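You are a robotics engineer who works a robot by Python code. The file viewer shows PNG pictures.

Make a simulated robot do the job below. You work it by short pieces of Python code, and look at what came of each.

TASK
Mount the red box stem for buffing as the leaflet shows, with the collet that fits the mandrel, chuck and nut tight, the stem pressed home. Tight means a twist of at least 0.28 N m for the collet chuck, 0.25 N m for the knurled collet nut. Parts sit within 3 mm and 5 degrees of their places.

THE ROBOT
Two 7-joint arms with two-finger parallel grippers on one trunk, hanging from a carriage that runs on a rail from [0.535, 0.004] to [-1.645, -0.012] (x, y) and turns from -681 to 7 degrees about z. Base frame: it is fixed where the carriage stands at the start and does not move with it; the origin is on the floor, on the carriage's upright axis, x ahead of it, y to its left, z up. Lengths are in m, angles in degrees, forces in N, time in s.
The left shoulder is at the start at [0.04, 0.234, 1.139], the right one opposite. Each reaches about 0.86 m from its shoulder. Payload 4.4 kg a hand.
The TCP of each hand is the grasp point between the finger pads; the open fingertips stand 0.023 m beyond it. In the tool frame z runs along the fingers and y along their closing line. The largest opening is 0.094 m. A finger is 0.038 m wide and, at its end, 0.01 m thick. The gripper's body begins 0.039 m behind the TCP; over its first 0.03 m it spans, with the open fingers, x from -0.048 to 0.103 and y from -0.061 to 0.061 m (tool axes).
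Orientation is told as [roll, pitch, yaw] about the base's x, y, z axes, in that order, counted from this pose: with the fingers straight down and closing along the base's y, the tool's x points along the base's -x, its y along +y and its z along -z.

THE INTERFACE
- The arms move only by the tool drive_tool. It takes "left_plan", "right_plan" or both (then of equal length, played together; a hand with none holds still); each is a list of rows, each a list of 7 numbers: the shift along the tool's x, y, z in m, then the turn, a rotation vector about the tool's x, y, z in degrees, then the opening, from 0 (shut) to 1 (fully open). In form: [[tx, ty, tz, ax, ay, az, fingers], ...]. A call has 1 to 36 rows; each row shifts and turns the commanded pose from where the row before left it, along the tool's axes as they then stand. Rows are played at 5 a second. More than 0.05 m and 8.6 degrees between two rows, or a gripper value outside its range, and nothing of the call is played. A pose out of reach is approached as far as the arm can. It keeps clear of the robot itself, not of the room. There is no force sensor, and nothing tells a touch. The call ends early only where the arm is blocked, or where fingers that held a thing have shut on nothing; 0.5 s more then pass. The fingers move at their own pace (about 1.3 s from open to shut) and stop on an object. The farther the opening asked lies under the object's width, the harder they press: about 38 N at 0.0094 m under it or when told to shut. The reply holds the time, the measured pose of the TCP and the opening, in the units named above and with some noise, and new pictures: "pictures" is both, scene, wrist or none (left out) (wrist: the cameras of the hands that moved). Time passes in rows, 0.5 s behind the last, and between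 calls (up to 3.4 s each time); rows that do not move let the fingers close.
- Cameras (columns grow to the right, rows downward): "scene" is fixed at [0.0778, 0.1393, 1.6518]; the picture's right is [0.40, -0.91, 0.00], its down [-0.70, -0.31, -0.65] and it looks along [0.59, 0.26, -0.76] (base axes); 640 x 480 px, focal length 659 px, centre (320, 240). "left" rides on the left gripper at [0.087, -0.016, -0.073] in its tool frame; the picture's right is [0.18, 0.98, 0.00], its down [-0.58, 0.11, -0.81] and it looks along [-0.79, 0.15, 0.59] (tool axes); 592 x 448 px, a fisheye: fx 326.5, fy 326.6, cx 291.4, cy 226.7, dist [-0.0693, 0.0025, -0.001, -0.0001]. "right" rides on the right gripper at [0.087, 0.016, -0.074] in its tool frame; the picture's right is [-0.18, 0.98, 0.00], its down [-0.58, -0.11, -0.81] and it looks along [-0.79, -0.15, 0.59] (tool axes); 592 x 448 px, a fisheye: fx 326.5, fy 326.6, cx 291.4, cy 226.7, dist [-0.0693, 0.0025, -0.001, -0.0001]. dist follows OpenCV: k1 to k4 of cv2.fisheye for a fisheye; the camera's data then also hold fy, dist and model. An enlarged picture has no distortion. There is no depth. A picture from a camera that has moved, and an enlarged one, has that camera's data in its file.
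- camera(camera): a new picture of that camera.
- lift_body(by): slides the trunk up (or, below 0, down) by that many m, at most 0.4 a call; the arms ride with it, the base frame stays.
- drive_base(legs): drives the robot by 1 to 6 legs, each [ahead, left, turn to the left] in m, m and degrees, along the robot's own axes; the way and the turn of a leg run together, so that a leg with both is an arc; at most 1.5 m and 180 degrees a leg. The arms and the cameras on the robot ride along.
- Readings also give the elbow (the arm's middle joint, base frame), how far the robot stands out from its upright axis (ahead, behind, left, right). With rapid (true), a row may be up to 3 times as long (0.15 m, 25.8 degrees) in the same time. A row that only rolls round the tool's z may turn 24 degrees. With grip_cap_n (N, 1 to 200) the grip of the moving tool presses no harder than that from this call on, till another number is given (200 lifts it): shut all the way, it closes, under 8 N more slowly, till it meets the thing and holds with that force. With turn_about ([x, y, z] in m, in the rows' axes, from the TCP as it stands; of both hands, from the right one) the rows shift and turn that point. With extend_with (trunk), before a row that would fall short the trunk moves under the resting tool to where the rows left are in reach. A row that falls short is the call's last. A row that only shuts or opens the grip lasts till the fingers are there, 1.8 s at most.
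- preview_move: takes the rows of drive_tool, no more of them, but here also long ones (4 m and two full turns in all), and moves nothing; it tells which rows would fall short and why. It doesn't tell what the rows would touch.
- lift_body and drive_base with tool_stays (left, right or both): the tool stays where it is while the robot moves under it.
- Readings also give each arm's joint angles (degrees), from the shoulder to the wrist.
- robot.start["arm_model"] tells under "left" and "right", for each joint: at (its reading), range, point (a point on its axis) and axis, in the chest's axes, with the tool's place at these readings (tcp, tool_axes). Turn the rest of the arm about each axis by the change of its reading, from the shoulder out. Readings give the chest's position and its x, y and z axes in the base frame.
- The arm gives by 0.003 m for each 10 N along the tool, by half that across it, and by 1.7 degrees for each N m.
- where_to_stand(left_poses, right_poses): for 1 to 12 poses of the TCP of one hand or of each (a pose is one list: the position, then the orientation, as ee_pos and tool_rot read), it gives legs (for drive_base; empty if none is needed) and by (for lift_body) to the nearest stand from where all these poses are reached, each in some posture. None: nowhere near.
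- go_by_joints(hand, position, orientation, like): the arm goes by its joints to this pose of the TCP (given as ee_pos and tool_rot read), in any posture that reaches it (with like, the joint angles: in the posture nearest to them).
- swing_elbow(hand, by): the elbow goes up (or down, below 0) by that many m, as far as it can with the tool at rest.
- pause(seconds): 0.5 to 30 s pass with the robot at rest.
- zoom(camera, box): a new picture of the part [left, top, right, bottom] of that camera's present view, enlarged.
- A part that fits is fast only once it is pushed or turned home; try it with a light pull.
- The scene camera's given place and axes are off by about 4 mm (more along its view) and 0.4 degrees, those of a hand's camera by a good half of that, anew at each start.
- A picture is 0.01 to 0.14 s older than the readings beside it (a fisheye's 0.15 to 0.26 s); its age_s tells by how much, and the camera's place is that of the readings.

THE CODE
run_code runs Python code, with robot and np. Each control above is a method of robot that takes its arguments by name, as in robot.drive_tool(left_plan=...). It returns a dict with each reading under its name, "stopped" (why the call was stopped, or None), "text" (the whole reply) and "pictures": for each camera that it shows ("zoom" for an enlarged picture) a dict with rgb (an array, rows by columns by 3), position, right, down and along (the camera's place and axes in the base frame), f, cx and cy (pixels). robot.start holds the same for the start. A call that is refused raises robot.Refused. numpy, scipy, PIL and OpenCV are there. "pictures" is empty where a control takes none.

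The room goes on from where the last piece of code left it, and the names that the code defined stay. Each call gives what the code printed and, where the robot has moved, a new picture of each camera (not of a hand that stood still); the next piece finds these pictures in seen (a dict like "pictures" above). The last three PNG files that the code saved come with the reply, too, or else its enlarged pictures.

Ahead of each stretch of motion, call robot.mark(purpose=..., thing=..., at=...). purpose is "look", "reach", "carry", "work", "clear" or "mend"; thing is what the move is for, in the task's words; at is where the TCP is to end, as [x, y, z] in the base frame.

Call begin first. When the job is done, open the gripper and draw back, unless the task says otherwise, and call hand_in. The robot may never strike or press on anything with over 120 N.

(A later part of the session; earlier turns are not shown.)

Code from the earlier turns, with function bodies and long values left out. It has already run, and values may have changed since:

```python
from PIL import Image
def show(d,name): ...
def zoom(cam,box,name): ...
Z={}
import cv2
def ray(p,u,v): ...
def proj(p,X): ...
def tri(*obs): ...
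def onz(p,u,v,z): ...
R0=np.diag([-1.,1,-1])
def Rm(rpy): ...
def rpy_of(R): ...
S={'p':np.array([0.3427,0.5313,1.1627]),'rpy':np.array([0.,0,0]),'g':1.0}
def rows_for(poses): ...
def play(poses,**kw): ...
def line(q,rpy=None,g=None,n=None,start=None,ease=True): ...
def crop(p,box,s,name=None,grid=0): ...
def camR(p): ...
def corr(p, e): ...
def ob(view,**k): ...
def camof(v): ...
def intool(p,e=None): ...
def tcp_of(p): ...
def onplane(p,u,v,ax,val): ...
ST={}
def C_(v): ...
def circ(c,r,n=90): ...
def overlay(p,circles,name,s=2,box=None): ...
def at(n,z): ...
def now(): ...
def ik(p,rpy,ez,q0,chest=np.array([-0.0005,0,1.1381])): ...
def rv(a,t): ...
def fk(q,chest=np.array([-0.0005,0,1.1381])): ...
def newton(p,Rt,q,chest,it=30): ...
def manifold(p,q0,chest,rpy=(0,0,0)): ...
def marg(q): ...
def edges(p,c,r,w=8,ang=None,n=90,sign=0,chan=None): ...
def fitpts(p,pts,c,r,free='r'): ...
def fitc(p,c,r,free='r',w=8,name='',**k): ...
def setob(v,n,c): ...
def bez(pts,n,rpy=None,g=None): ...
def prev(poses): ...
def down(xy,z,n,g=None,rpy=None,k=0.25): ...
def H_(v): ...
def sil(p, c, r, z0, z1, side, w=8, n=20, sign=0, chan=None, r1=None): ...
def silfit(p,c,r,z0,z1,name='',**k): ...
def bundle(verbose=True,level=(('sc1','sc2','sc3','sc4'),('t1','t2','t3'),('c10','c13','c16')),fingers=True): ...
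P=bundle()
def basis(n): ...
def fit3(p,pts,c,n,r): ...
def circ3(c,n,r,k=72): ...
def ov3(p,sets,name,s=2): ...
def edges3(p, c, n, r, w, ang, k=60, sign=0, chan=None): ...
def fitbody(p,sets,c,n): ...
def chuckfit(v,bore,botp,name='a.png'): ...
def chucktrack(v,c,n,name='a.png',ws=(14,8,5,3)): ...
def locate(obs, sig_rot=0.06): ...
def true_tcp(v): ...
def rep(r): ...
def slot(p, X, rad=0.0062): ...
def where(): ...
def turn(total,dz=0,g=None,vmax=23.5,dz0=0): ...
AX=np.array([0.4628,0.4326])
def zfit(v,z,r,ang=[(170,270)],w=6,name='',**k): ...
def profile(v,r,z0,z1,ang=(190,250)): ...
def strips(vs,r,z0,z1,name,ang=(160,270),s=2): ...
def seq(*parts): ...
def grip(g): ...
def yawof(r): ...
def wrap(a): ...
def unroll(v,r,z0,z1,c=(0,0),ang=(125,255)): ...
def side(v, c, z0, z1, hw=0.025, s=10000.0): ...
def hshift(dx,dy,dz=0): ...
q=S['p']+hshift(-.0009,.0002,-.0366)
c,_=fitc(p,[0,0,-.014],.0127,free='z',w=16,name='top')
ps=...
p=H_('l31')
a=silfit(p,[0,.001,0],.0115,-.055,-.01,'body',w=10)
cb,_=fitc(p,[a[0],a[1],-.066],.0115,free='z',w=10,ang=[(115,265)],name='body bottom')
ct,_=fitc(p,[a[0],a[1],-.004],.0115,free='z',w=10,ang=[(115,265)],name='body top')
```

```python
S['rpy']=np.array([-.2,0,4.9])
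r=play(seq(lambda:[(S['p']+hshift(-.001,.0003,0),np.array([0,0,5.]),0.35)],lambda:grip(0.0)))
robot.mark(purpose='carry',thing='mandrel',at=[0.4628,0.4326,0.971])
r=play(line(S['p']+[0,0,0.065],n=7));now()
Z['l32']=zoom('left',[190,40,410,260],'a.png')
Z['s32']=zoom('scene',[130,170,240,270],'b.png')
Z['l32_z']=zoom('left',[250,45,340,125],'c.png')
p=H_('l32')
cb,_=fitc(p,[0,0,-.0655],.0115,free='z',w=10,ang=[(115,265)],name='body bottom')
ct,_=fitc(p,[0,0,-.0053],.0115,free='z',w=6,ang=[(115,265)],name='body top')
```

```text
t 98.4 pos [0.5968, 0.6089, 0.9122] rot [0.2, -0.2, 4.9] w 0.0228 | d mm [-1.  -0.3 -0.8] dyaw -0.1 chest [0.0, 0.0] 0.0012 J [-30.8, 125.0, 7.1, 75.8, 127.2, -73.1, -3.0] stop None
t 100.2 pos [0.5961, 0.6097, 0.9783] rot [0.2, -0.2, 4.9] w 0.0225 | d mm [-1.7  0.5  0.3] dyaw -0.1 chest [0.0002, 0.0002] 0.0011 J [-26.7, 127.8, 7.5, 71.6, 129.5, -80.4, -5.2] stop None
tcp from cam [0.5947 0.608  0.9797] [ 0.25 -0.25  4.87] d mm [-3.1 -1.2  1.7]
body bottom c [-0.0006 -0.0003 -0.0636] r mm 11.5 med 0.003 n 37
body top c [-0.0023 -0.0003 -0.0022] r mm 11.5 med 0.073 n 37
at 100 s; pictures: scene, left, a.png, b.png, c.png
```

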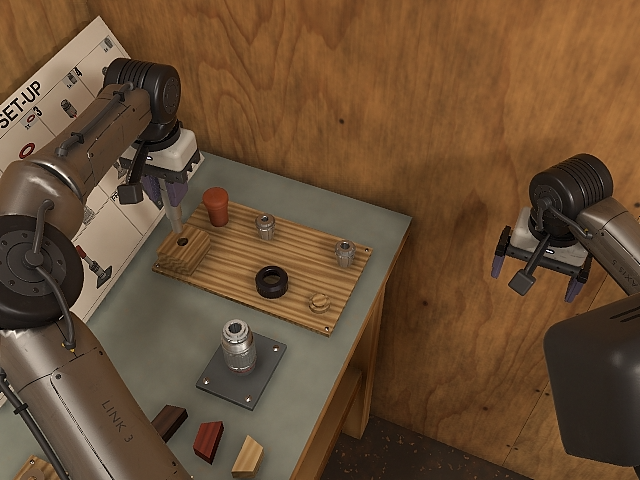

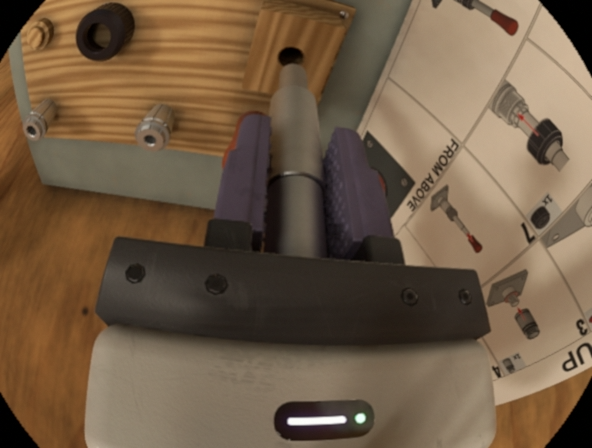

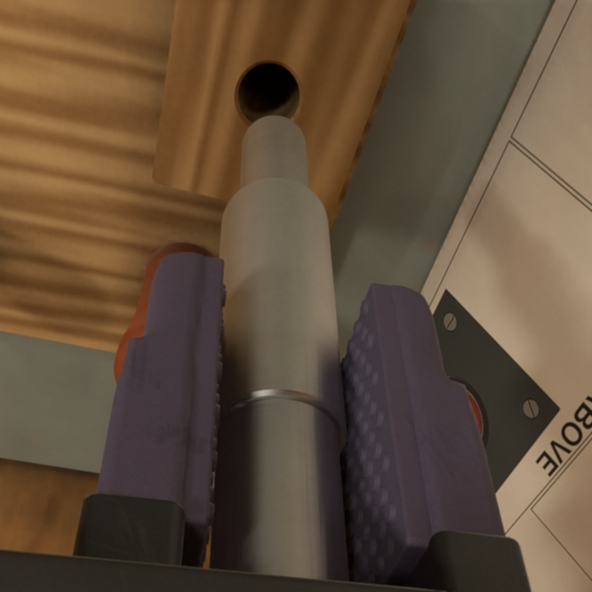

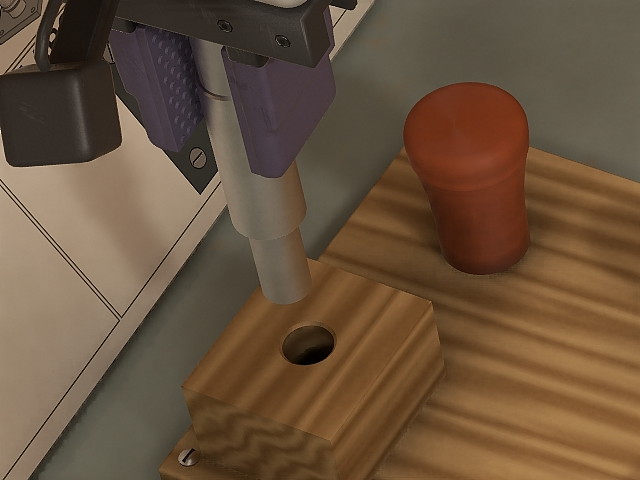

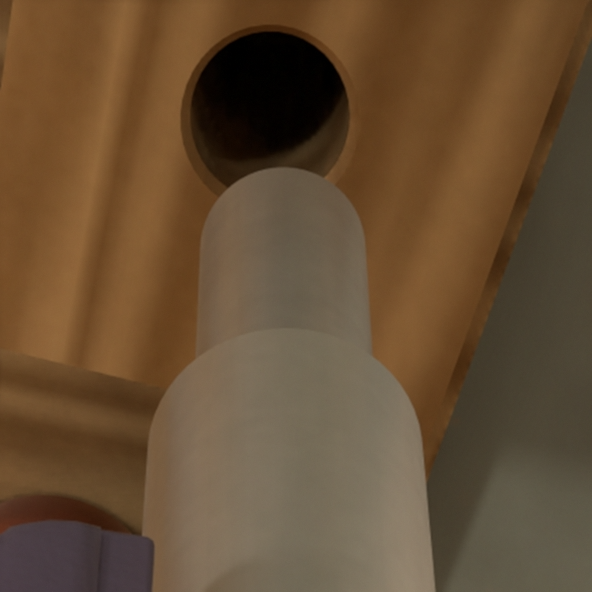

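```python
def manfit(v,vz):
    p=H_(v);pz=H_(vz)
    a=silfit(pz,[0,0,0],.0115,-.060,-.045,'body low',w=14)
    s=silfit(pz,[a[0],a[1],0],.008,-.092,-.076,'shank',w=14)
    cb,_=fitc(pz,[a[0],a[1],-.064],.0115,free='z',w=12,ang=[(115,265)],name='body bottom')
    cs,_=fitc(pz,[s[0],s[1],-.098],.008,free='z',w=14,ang=[(110,270)],name='shank end')
    ct,_=fitc(p,[-.001,0,-.0035],.0115,free='z',w=6,ang=[(140,255)],sign=-1,chan=[1,1,1],name='body top')
    ct2,_=fitc(p,[-.001,0,cb[2]+.0602],.0115,free='',w=6,ang=[(160,220)],sign=-1,chan=[1,1,1],name='body top, by length')
    overlay(pz,[(cb,.0115),(cs,.008)],'a.png');overlay(p,[(ct,.0115)],'b.png',4,[190,340,390,500])
    return cb,cs
cb,cs=manfit('l32','l32_z')
t,R=true_tcp('l32');print(t)
silfit(C_('s32'),t,.008,.885,.90,'scene shank',w=8);silfit(C_('s32'),t,.0115,.918,.93,'scene body',w=8)
```

```text
body low axis at given r [-0.0004 -0.0002] | at given dist [ 0.     -0.0001] r 11.56 mad mm [np.float64(0.025), np.float64(0.001)]
shank axis at given r [0.0012 0.0001] | at given dist [-0.0004 -0.0003] r 7.86 mad mm [np.float64(0.011), np.float64(0.006)]
body bottom c [-0.0005 -0.0002 -0.0637] r mm 11.5 med 0.004 n 37
shank end c [ 0.0012  0.     -0.1018] r mm 8.0 med 0.004 n 40
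Traceback (most recent call last):
  File "code68", line 8, in manfit
    ct,_=fitc(p,[-.001,0,-.0035],.0115,free='z',w=6,ang=[(140,255)],sign=-1,chan=[1,1,1],name='body top')
         ~~~~^^^^^^^^^^^^^^^^^^^^^^^^^^^^^^^^^^^^^^^^^^^^^^^^^^^^^^^^^^^^^^^^^^^^^^^^^^^^^^^^^^^^^^^^^^^^
  File "code22", line 30, in fitc
    pts=edges(p,c,r,ww,**k);c,r,e=fitpts(p,pts,c,r,free)
                                  ~~~~~~^^^^^^^^^^^^^^^^
  File "code22", line 25, in fitpts
    s=least_squares(f,[c[0],c[1]]+([r] if free=='r' else [c[2]] if free=='z' else []),loss='cauchy',f_scale=.12,x_scale=.001)
  File "code22", line 24, in f
    cc,rr=un(x);X=o+D*((cc[2]-o[2])/D[:,2])[:,None];return (np.hypot(*(X-cc)[:,:2].T)-rr)*1000
                                    ~^^^^^
IndexError: too many indices for array: array is 1-dimensional, but 2 were indexed
at 100 s; pictures: none, as the robot has not moved
```

```python
t,R=true_tcp('l32');print(t,rpy_of(R))
def lateral(v,c,r,z0,z1,w=8,sides=(1,-1),**k):
    p=C_(v);d=np.array(c[:2])-p['position'][:2];L=np.linalg.norm(d);a0=np.arctan2(d[1],d[0]);out=[]
    for side in sides:
        pts=sil(p,c,r,z0,z1,side,w=w,**k);D=np.array([ray(p,*u)[1] for u in pts]);a=(np.arctan2(D[:,1],D[:,0])-a0)*L*1000;out.append((np.median(a),np.median(np.abs(a-np.median(a)))))
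    print(v,z0,z1,'edges mm',np.round(out,2).tolist(),'centre',np.mean([o[0] for o in out]).round(2),'dia',abs(out[0][0]-out[-1][0]).round(2))
lateral('s32',t,.008,.882,.90);lateral('s32',t,.0115,.917,.93);lateral('s32',t,.0115,.94,.955,sides=(-1,));lateral('s32',t,.0115,.96,.972,sides=(-1,))
p=H_('l32')
silfit(p,[0,0,0],.0115,-.062,-.05,'b1',w=8);silfit(p,[0,0,0],.0115,-.045,-.035,'b2',w=8);silfit(p,[-.001,0,0],.010,.012,.02,'tenon',w=6)
Z['l32_t']=zoom('left',[245,160,345,262],'a.png')
silfit(H_('l32_t'),[-.001,0,0],.010,.010,.02,'tenon',w=12)
Z['l32_s']=zoom('left',[60,0,150,80],'b.png')
```

```text
[0.59465291 0.6079917  0.97965053] [ 0.25108992 -0.25018407  4.8681435 ]
s32 0.882 0.9 edges mm [[-8.23, 0.0], [7.54, 0.0]] centre -0.35 dia 15.77
s32 0.917 0.93 edges mm [[-11.96, 0.0], [11.27, 0.04]] centre -0.34 dia 23.23
s32 0.94 0.955 edges mm [[11.28, 0.0]] centre 11.28 dia 0.0
s32 0.96 0.972 edges mm [[9.68, 0.22]] centre 9.68 dia 0.0
b1 axis at given r [-0.0005 -0.0003] | at given dist [ 0.     -0.0002] r 11.58 mad mm [np.float64(0.004), np.float64(0.001)]
b2 axis at given r [0.0058 0.0019] | at given dist [-0.0001  0.0006] r 10.76 mad mm [np.float64(0.037), np.float64(0.001)]
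tenon axis at given r [0.0001 0.    ] | at given dist [-0.001  -0.0002] r 9.87 mad mm [np.float64(0.037), np.float64(0.005)]
tenon axis at given r [-0.0001 -0.    ] | at given dist [-0.001  -0.0002] r 9.9 mad mm [np.float64(0.09), np.float64(0.005)]
at 100 s; pictures: a.png, b.png
```

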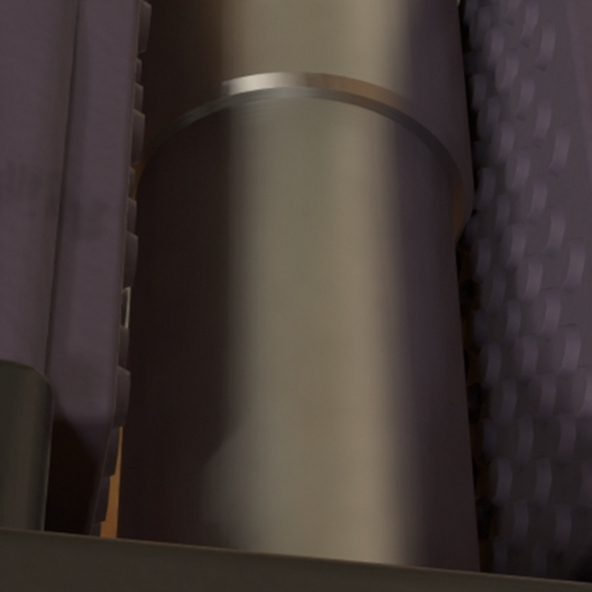

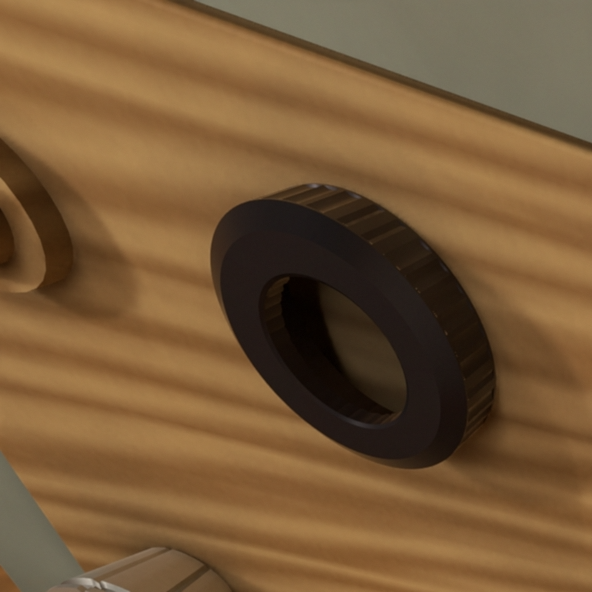

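```python
S['p']+=[-.0013,0,0.0003];S['rpy']=np.array([.2,-.2,4.9])
ps=bez([[0.596,0.609,1.04],[0.53,0.52,1.065],[0.463,0.4328,1.065],[0.463,0.4328,1.014]],13,rpy=[0,0,20]);prev(ps)
r=play(ps);now()
Z['l33_z']=zoom('left',[250,25,340,115],'a.png')
Z['s33']=zoom('scene',[175,270,285,370],'b.png')
```

```text
t 103.3 pos [0.4645, 0.4328, 1.0141] rot [-0.1, -0.1, 20.3] w 0.0225 | d mm [1.5 0.  0.1] dyaw 0.3 chest [0.0001, 0.0001] 0.0011 J [6.0, 131.6, -1.5, 116.6, 130.3, -77.3, 39.2] stop None
tcp from cam [0.4659 0.4309 1.0137] [-0.16  0.15 20.12] d mm [ 2.9 -1.9 -0.3]
at 103 s; pictures: scene, left, a.png, b.png
```

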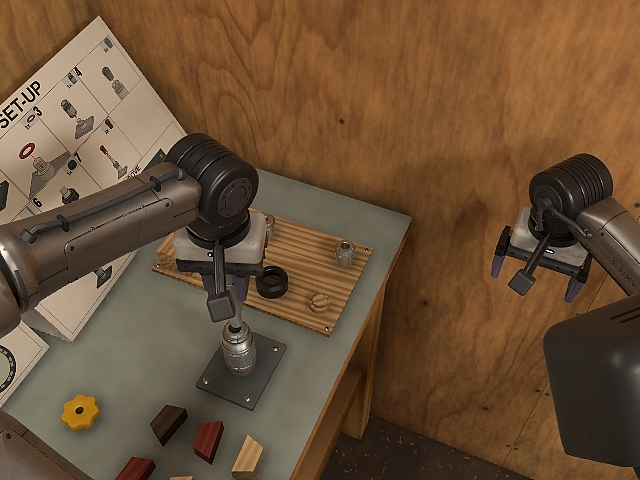

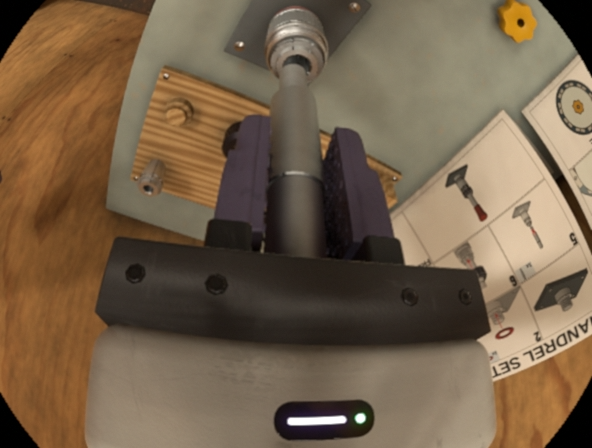

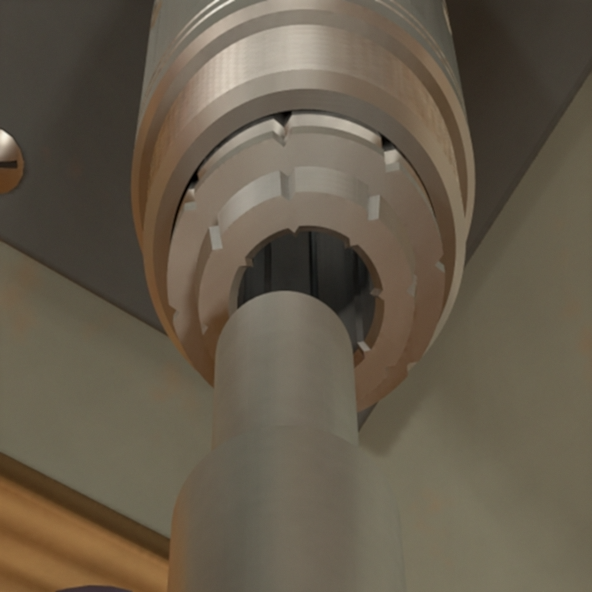

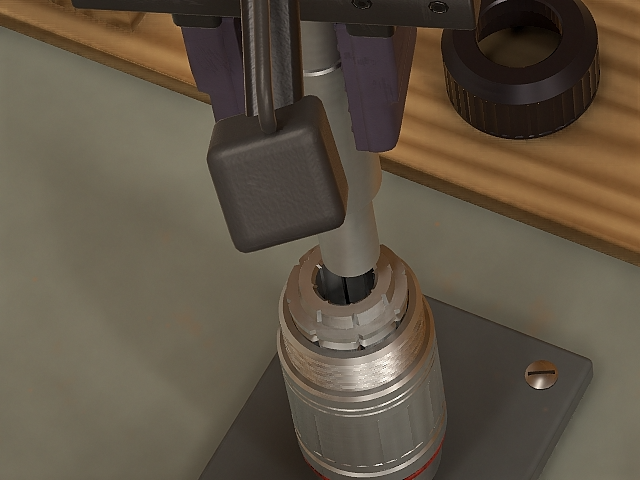

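```python
p=H_('l33_z')
cs,_=fitc(p,[-.0004,0,-.0985],.00785,free='z',w=6,ang=[(110,270)],name='shank end')
c0=onz(p,307,299,-.109)
cc,_=fitc(p,c0,.0127,free='z',w=6,ang=[(70,300)],name='collet top')
c2,r2=fitc(p,cc-[0,0,.0117],.01635,free='z',w=6,ang=[(140,240)],name='chuck bore')
overlay(p,[(cs,.00785),(cc,.0127),(c2,r2)],'a.png')
Z['l33_p']=zoom('left',[215,0,385,70],'b.png')
for n in ('sc2','sc4'): print(n,proj(C_('l33_p'),P[n]),slot(C_('l33_p'),P[n]+[.002,-.001,0]))
lateral('s33',np.r_[AX,0]+[.002,-.002,0],.00785,.917,.925)
for z in (.914,.915,.916): fitc(C_('s33'),[.465,.431,z],.00785,free='',w=6,ang=[(150,290)],name='scene shank end')
```

```text
shank end c [-0.0004 -0.0003 -0.0986] r mm 7.85 med 0.001 n 40
collet top c [-0.0036  0.0018 -0.1076] r mm 12.7 med 0.123 n 57
chuck bore c [-0.0005  0.0031 -0.1271] r mm 16.35 med 0.085 n 25
sc2 [[107.03132413 370.36086777]] [103.56601859 370.96480434]
sc4 [[479.15553169 190.74877456]] [474.48072159 190.35378263]
s33 0.917 0.925 edges mm [[-7.72, 0.0], [8.12, 0.0]] centre 0.2 dia 15.83
scene shank end c [0.4657 0.4315 0.914 ] r mm 7.85 med 0.005 n 35
scene shank end c [0.4652 0.4312 0.915 ] r mm 7.85 med 0.006 n 35
scene shank end c [0.4647 0.4308 0.916 ] r mm 7.85 med 0.007 n 35
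at 103 s; pictures: a.png, b.png
```

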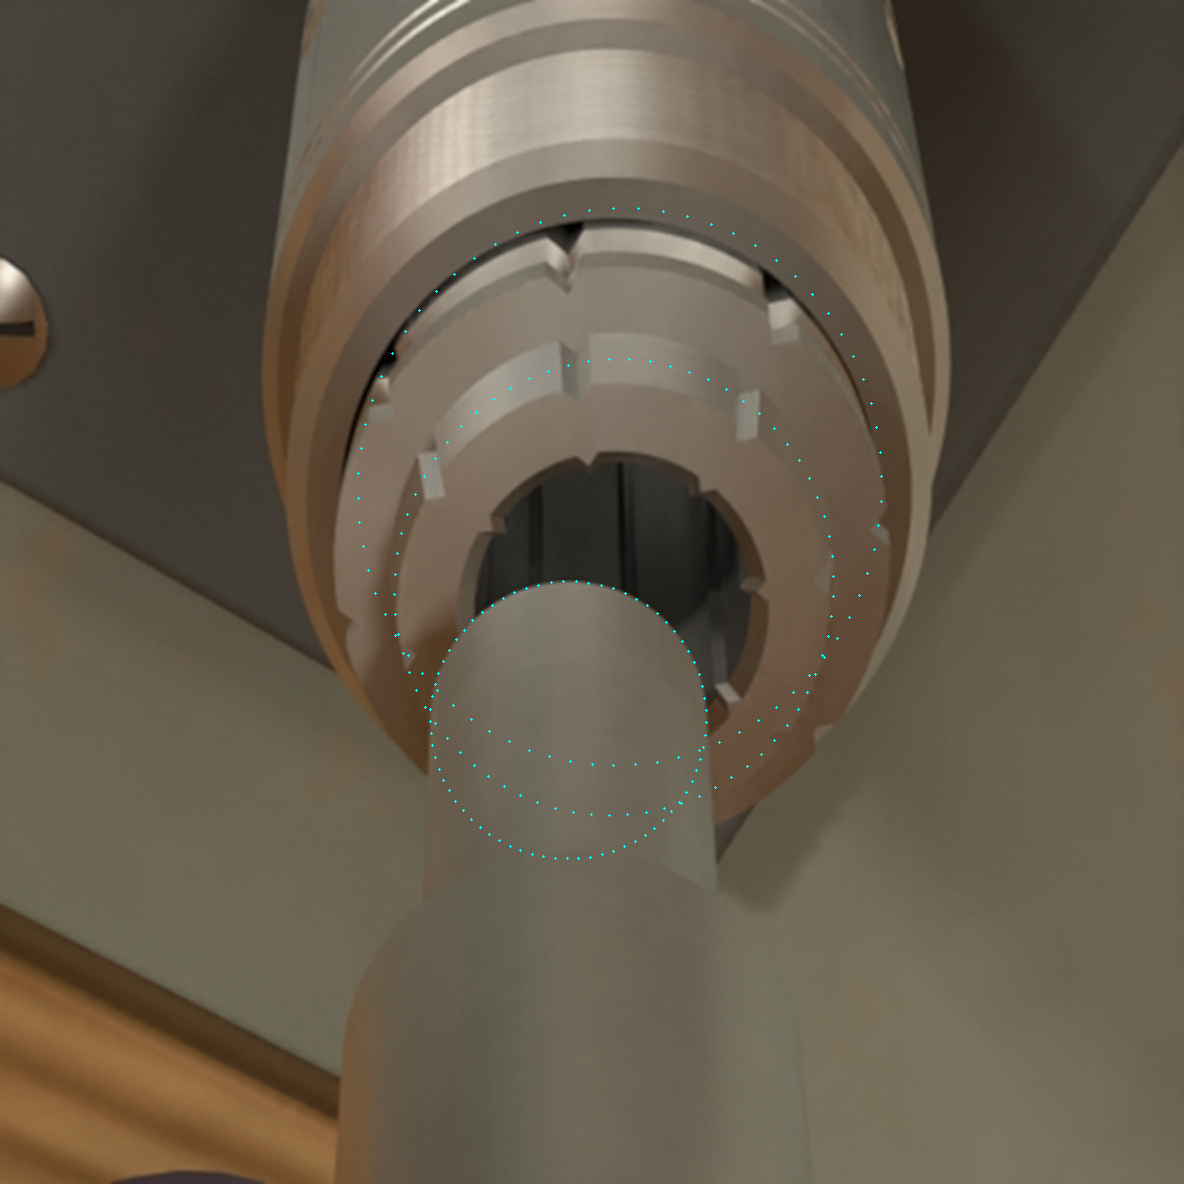

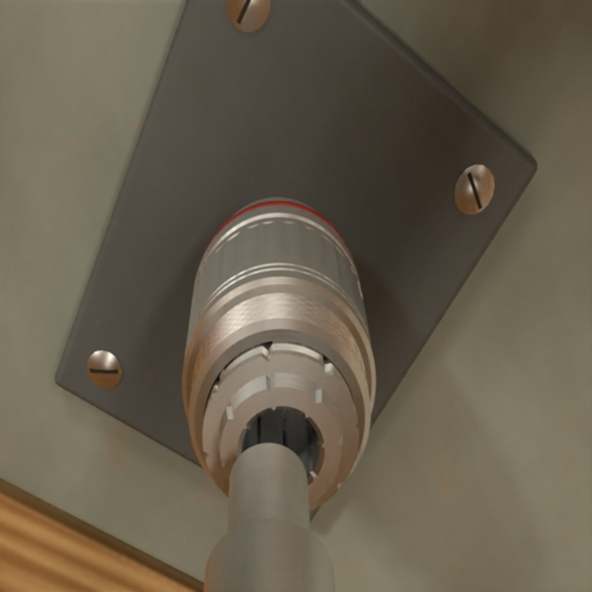

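```python
cc,_,e=fitpts(p,np.array([(198,305),(205,274),(232,229),(270,200),(310,192),(355,206),(392,235),(408,265),(415,305),(400,355),(372,383)],float),np.array([-.002,.002,-.109]),.0127,'z');print(cc,e)
cc,_=fitc(p,cc,.0127,free='z',w=3,ang=[(70,300)],name='collet top')
t,R=locate([('l33_p','sc2',(103.6,371)),('l33_p','sc4',(474.5,190.4))])
print('collet by screws (H)',((R@R0).T@(np.array([.4630,.4329,.9045])-t)).round(4),'shank end world',(t+R@R0@cs).round(4))
overlay(p,[(cs,.00785),(cc,.0127)],'a.png')
```

```text
[-0.00043477  0.00259764 -0.11229878] 0.06798113113375658
collet top c [-0.0015  0.0022 -0.1098] r mm 12.7 med 0.025 n 57
located tcp [0.4653 0.4318 1.0138] [-0.15  0.16 20.11] res [-0.2 -0.5  0.3  0.4] d cmd [ 2.3 -1.  -0.2]
collet by screws (H) [-0.0015  0.0021 -0.1093] shank end world [0.4649 0.431  0.9152]
at 103 s; pictures: a.png
```

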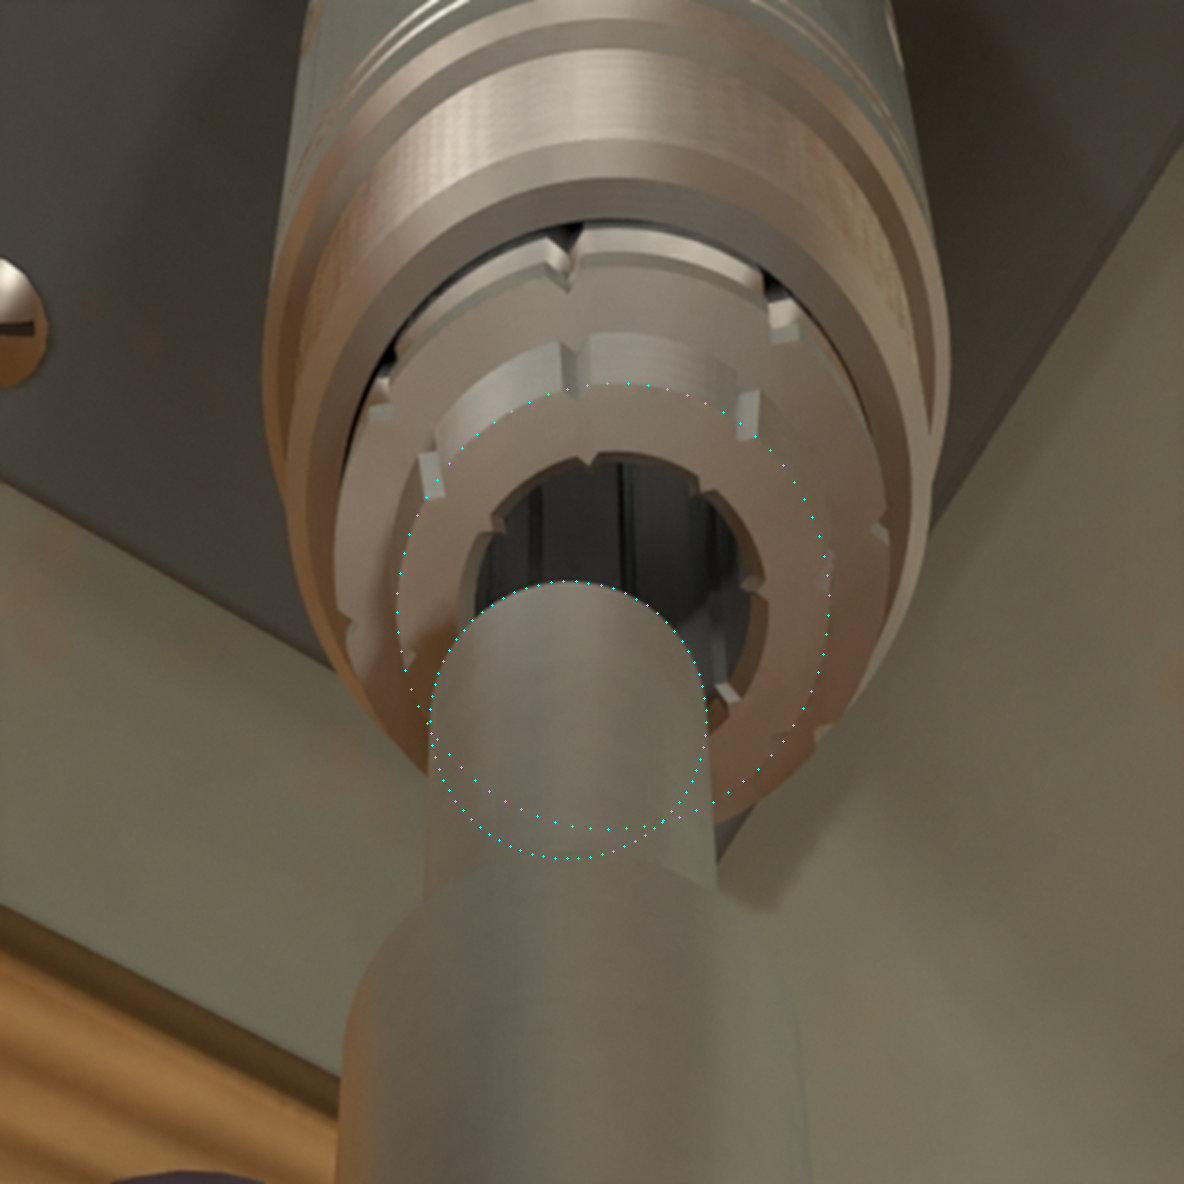

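```python
q=S['p']+[-.0019,.0018,-.016]
r=play(down(q[:2],q[2],7,k=0.28));t,R=now()
if r['left_ee_pos'][2]-q[2]<0.002:
    r=play(down(q[:2],q[2]-0.033,8));now()
Z['l34']=zoom('left',[190,40,410,260],'a.png')
Z['s34']=zoom('scene',[175,280,285,380],'b.png')
Z['l34_z']=zoom('left',[240,35,350,145],'c.png')
```

```text
t 104.9 pos [0.4628, 0.4345, 0.998] rot [-0.2, 0.1, 20.2] w 0.0226 | d mm [ 1.7 -0.1  0. ] dyaw 0.2 chest [0.0002, 0.0003] 0.0011 J [5.9, 130.5, -3.0, 118.2, 128.5, -75.7, 39.9] stop None
tcp from cam [0.4627 0.4337 0.9986] [-0.22  0.18 20.14] d mm [ 1.6 -0.9  0.6]
t 106.7 pos [0.4623, 0.4336, 0.9714] rot [-0.1, -0.1, 20.3] w 0.0226 | d mm [ 1.2 -1.   6.4] dyaw 0.3 chest [-0.0001, -0.0003] 0.0012 J [4.5, 129.7, -5.0, 120.8, 125.8, -71.5, 41.5] stop None
tcp from cam [0.462  0.4339 0.9713] [-0.16 -0.04 20.09] d mm [ 0.9 -0.7  6.3]
at 107 s; pictures: scene, left, a.png, b.png, c.png
```

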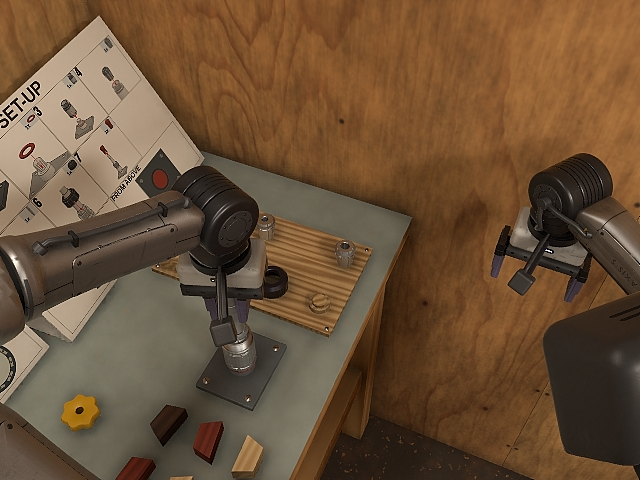

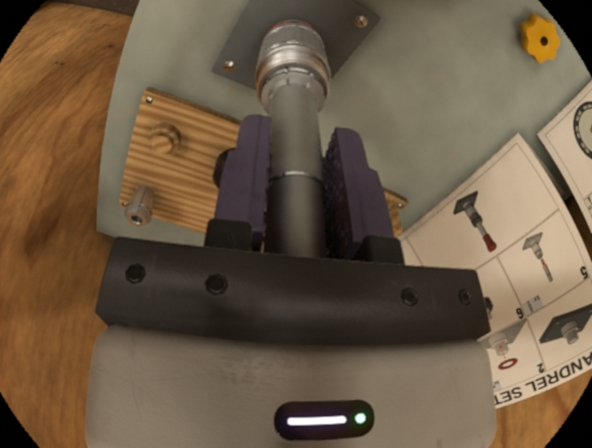

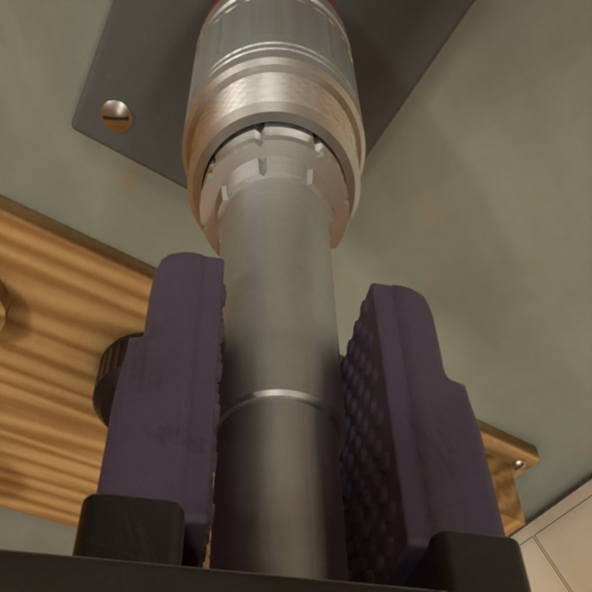

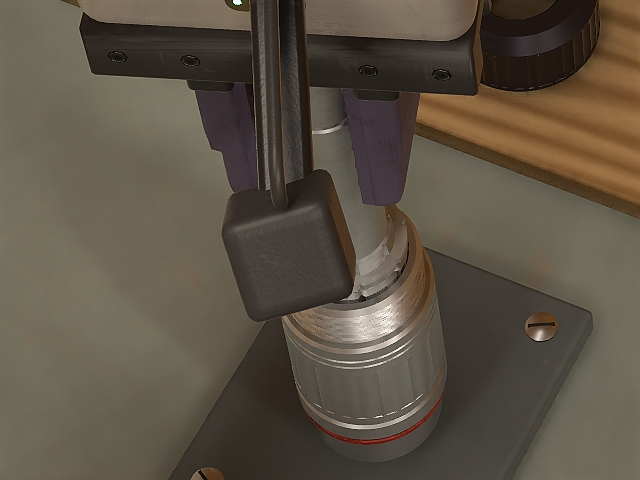

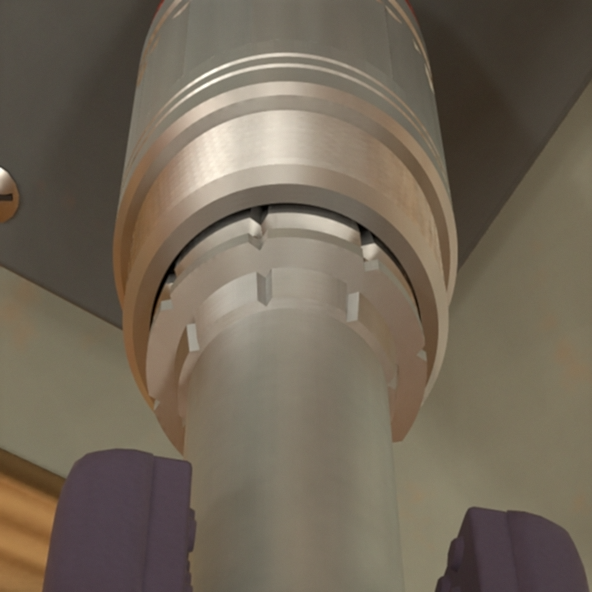

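```python
Z['l34_y']=robot.zoom(camera='left',box=[255,55,335,125])['pictures']['zoom']
im=Z['l34_y']['rgb'].astype(float);Image.fromarray(cv2.resize(np.clip((im-70)*2.6,0,255).astype(np.uint8),None,fx=2,fy=2)).save('b.png')
p=H_('l34_z')
cc,_,e=fitpts(p,np.array([(180,400),(184,372),(198,348),(228,318),(257,305),(275,302),(310,304),(345,318),(365,331),(388,368),(397,400)],float),np.array([0,0,-.066]),.0127,'z');print(cc,e)
cb,_=fitc(p,[-.0005,-.0002,-.0637],.0115,free='z',w=4,ang=[(115,265)],name='body bottom')
c2,_=fitc(p,[-.0003,0,-.078],.01635,free='z',w=12,ang=[(140,240)],sign=1,chan=[1,1,1],name='chuck bore')
overlay(p,[(cb,.0115),(cc,.0127),(c2,.01635)],'a.png')
print('block top',tri((C_('s_a'),262,373),(C_('l31'),173,23),(C_('l29_m'),157,153)),tri((C_('s_a'),121,322),(C_('l31'),463,107),(C_('l29_m'),338,120)), true_tcp('l31')[0])
im=crop(Z['s34'],[320,190,450,330],6).astype(float);Image.fromarray(np.clip((im-50)*2,0,255).astype(np.uint8)).save('c.png')
```

```text
[ 0.00257655  0.00035555 -0.0687146 ] 0.0684089147019399
body bottom c [-0.0006 -0.0002 -0.0637] r mm 11.5 med 0.04 n 37
chuck bore c [-0.0002 -0.0004 -0.0776] r mm 16.35 med 0.003 n 25
block top (array([0.5661, 0.5808, 0.8464]), [0.0013, 0.0004, 0.0015]) (array([0.5652, 0.636 , 0.847 ]), [0.0013, 0.0002, 0.0014]) [0.59824409 0.60825427 0.9129063 ]
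at 107 s; pictures: b.png, a.png, c.png
```

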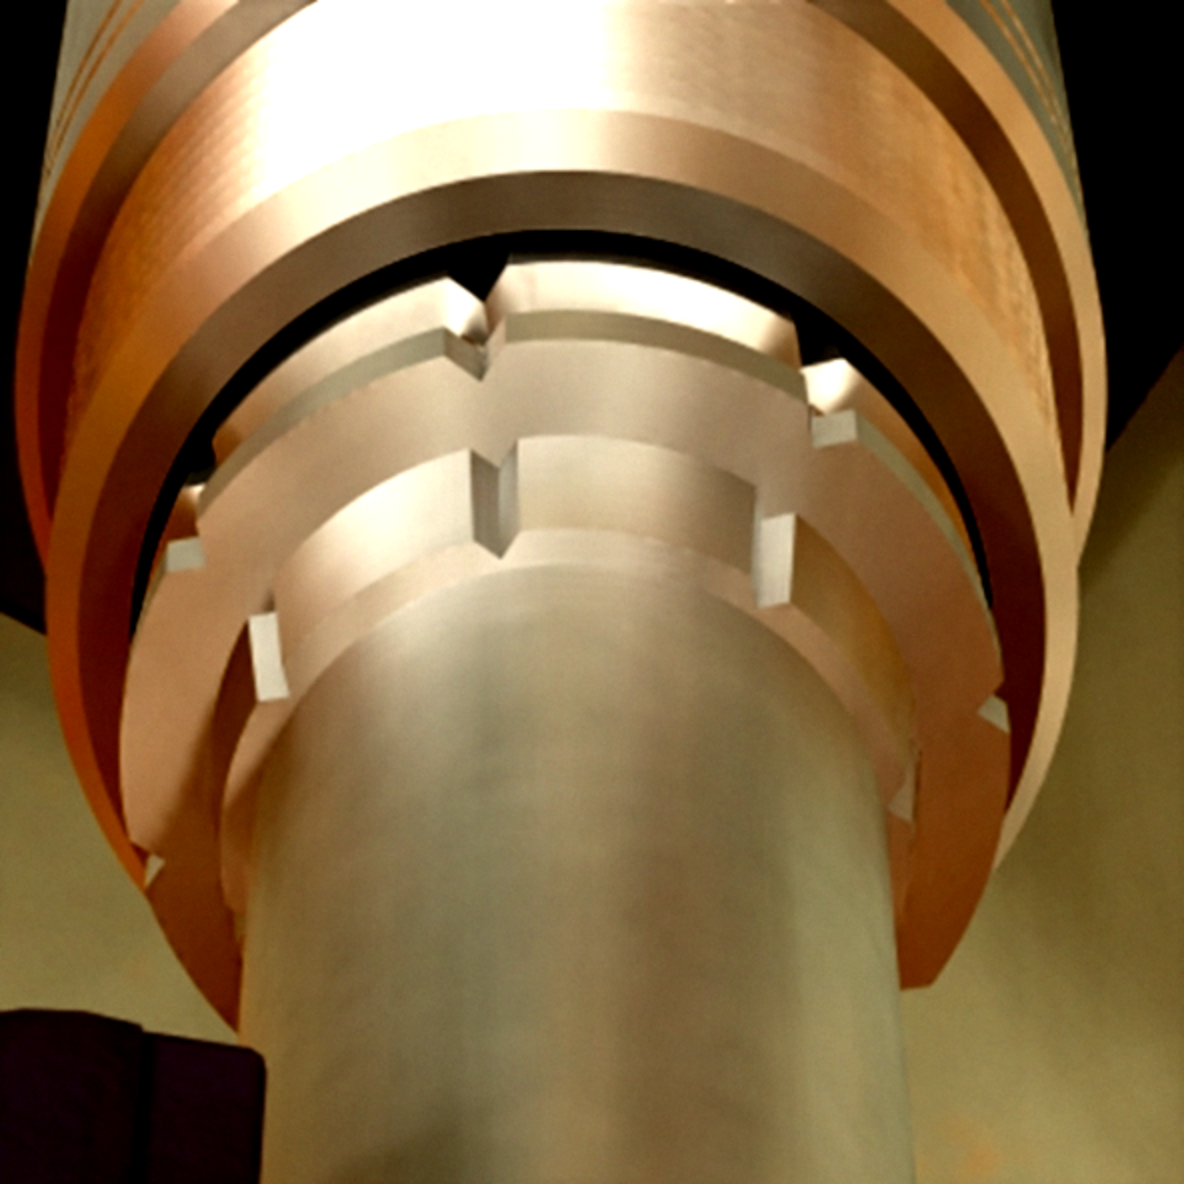

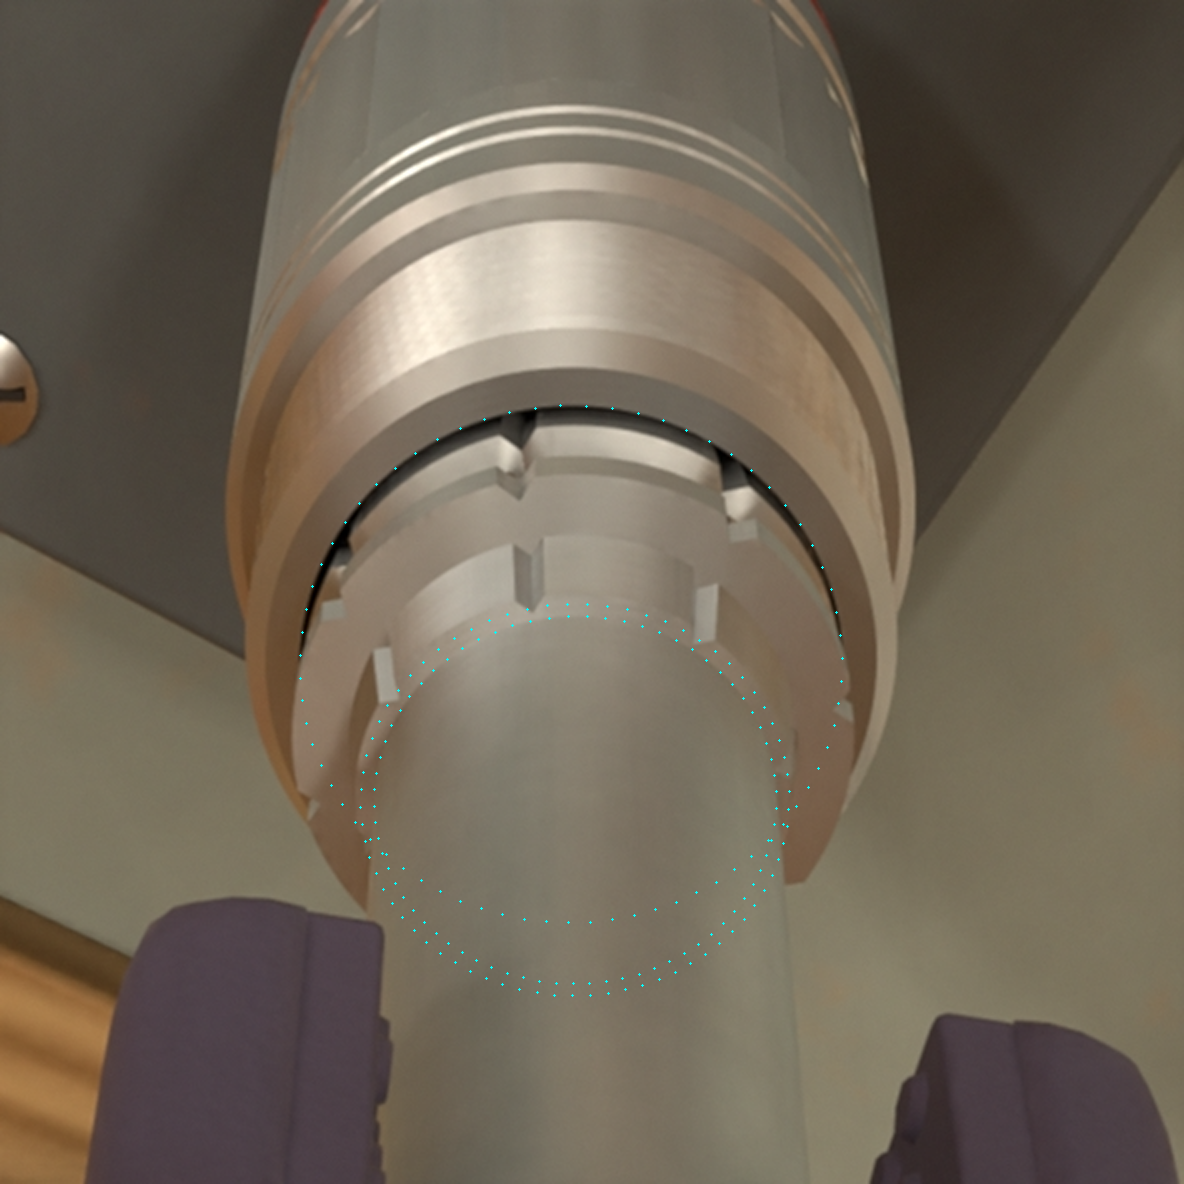

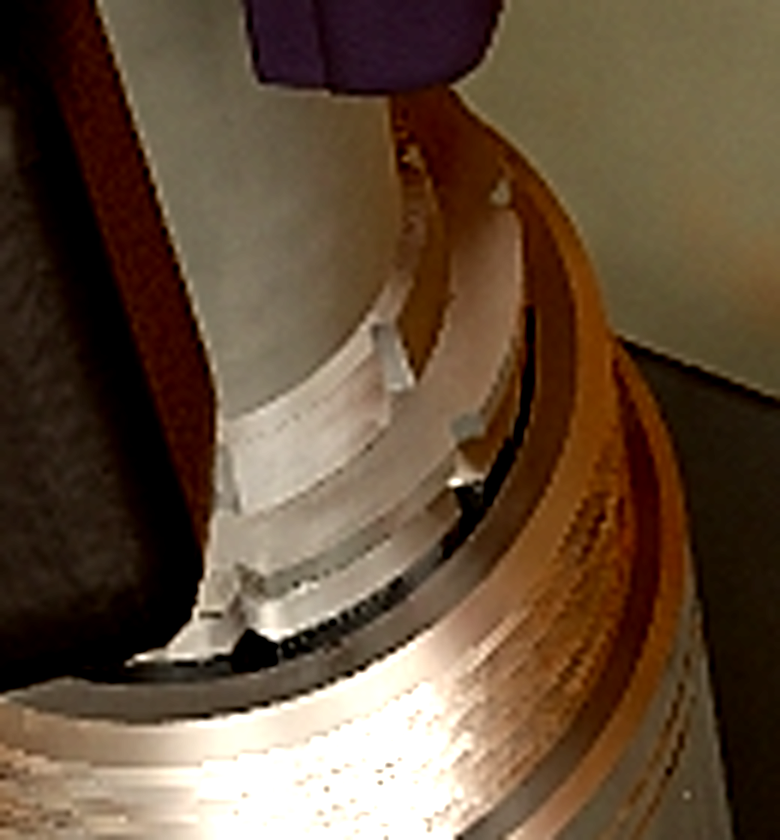

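```python
a=side('s31',AX,.86,.93,.026,1.2e4);b=side('s34',AX,.86,.93,.026,1.2e4)
im=np.hstack([a,b]).copy()
for y in range(0,im.shape[0],60): cv2.line(im,(0,y),(im.shape[1],y),(0,255,255),1)
Image.fromarray(im).save('a.png')
p=H_('l34_y')
cc,_,e=fitpts(p,np.array([(222,830),(228,775),(255,712),(300,645),(380,577),(470,537),(560,529),(660,547),(745,592),(820,660),(880,742)],float)/2-.25,np.array([0,0,-.066]),.0127,'z');print(cc,e)
fitc(p,cc,.0127,free='z',w=2.5,ang=[(110,280)],name='collet top now')
p=H_('l33_z');fitc(p,[-.0015,.0021,-.1222],.01635,free='',w=8,ang=[(140,240)],sign=1,chan=[1,1,1],name='chuck bore before (collet top -0.1098)')
fitc(H_('l30'),[0,0,-.0248],.01635,free='z',w=8,ang=[(125,255)],name='chuck bore l30 (collet top -0.0124)')
crop(Z['s_6'],[300,220,420,340],7,'b.png');crop(Z['s_5b'],[135,205,215,285],8,'c.png')
```

```text
[ 0.00300644  0.00011559 -0.07032613] 0.06664156140460085
collet top now c [ 0.0021  0.     -0.0689] r mm 12.7 med 0.059 n 42
chuck bore before (collet top -0.1098) c [-0.0016  0.0021 -0.1222] r mm 16.35 med 0.002 n 25
chuck bore l30 (collet top -0.0124) c [ 0.0013 -0.0003 -0.0256] r mm 16.35 med 0.05 n 32
at 107 s; pictures: a.png, b.png, c.png
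```

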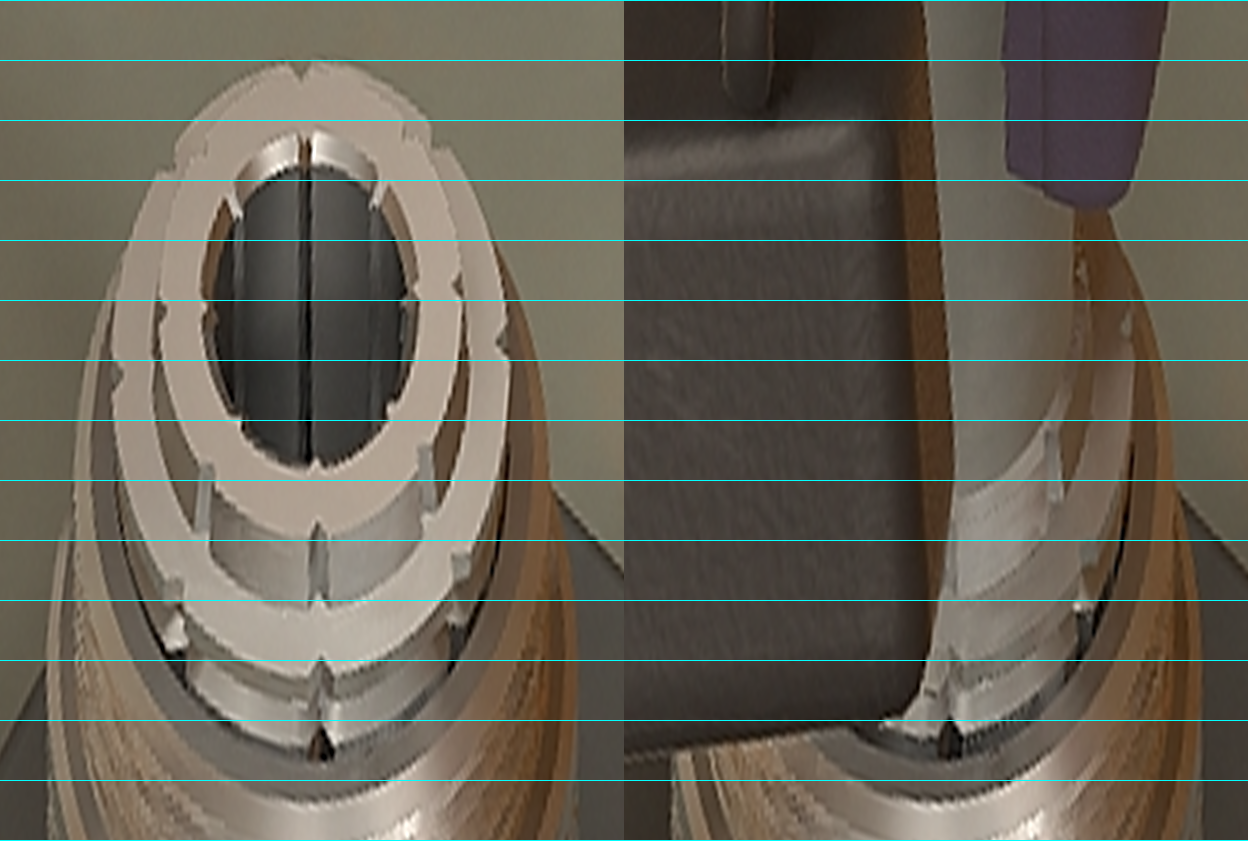

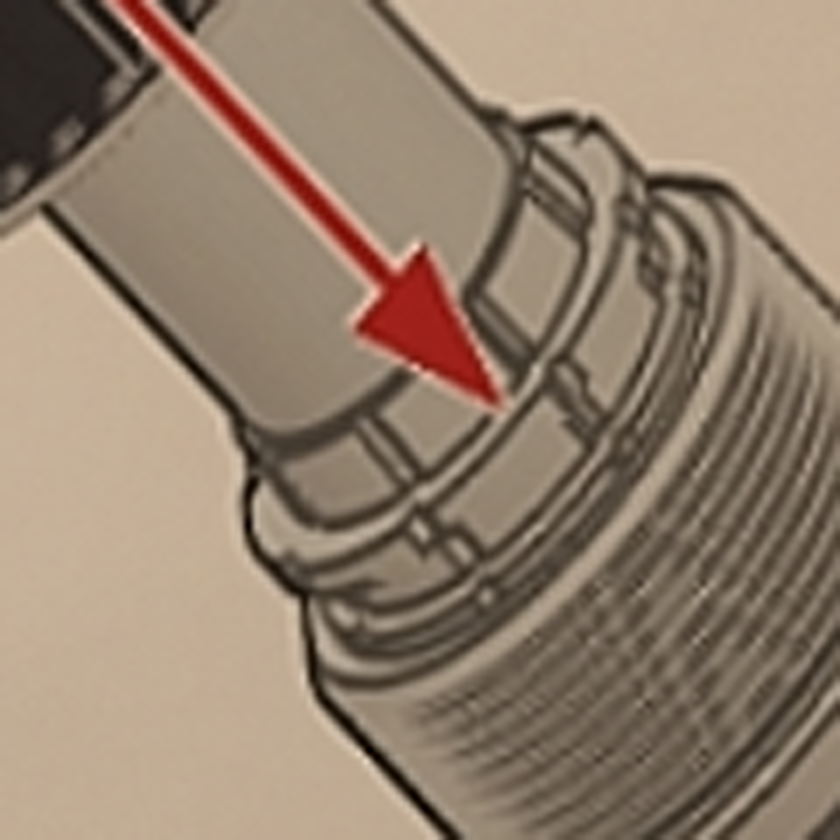

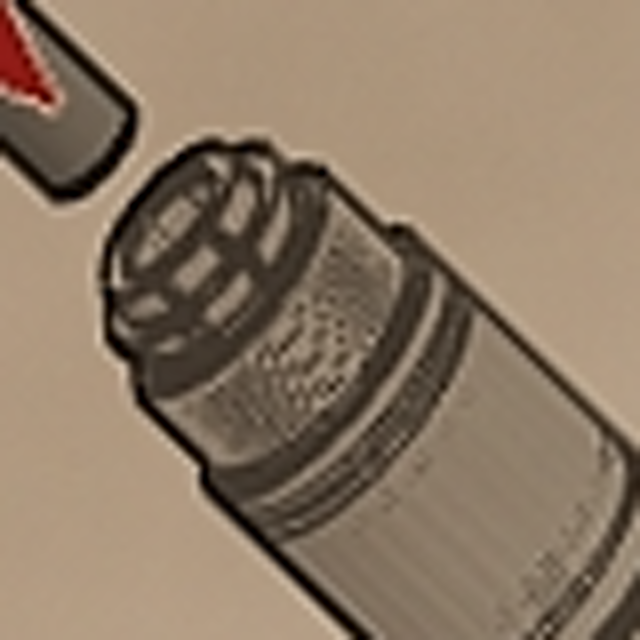

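```python
def SH(sv,lv):
    t,R=true_tcp(lv);RH=R@R0;p=C_(sv);q=dict(p);q['position']=RH.T@(p['position']-t)
    for k in ('right','down','along'): q[k]=RH.T@p[k]
    return q
for k in [k for k in ST if abs(k[2]-0.99)<0.003]: pass
Z['s34_h']=zoom('scene',[150,135,310,375],'a.png')
def boxpts(x,y,z,M=np.eye(3),o=np.zeros(3)):
    out=[];t=np.linspace(0,1,14)[:,None]
    for i in (0,1):
        for j in (0,1):
            for a,b in (((x[0],y[i],z[j]),(x[1],y[i],z[j])),((x[i],y[0],z[j]),(x[i],y[1],z[j])),((x[i],y[j],z[0]),(x[i],y[j],z[1]))):
                out.append(np.array(a)*(1-t)+np.array(b)*t)
    return np.vstack(out)@M.T+o
print('box +y low',tri((SH('s19','l19_c'),222,227),(SH('s24','l24'),465,222)))
print('box -y low',tri((SH('s19','l19_c'),124,190),(SH('s24','l24'),400,278)))
print('bar back -y low',tri((SH('s24','l24'),261,343),(SH('s6','l6_w'),487,108)))
print('bar back +y low',tri((SH('s19','l19_c'),372,233),(SH('s20','l20'),184,304),(SH('s16','l16_c'),196,224)))
print('bar front +y low',tri((SH('s20','l20'),384,302),(SH('s16','l16_c'),404,190)))
print('bar front -y low',tri((SH('s6','l6_w'),399,251),(SH('s34','l34'),476,95),(SH('s29','l29'),317,241)))
hc=H_('l34');Mc=camR(hc)
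sets=[boxpts((-.027,.027),(-.051,.051),(.039,.055)),boxpts((.027,.05),(-.016,.016),(.05,.085)),boxpts((-.015,.015),(-.015,.015),(-.03,0),Mc,hc['position'])]
ov3(SH('s6','l6_w'),sets,'b.png');ov3(SH('s10_t','l10_c'),sets,'c.png')
print('bar edge from the hand camera',[onplane(H_('l34'),u,v,2,.039).round(4) for u,v in ((20,550),(300,575),(480,590))])
```

```text
box +y low (array([0.0462, 0.0145, 0.0381]), [0.0027, 0.0027])
box -y low (array([ 0.0485, -0.0118,  0.043 ]), [0.0009, 0.0009])
bar back -y low (array([ 0.0264, -0.0454,  0.0356]), [0.0007, 0.0007])
bar back +y low (array([0.0256, 0.0477, 0.0398]), [0.0006, 0.001, 0.0013])
bar front +y low (array([-0.026 ,  0.0419,  0.0308]), [0.0011, 0.0011])
bar front -y low (array([-0.0258, -0.0476,  0.0406]), [0.0008, 0.0006, 0.0003])
bar edge from the hand camera [array([-0.0261, -0.0303,  0.039 ]), array([-0.0264, -0.0031,  0.039 ]), array([-0.0269,  0.016 ,  0.039 ])]
at 107 s; pictures: a.png, b.png, c.png
```

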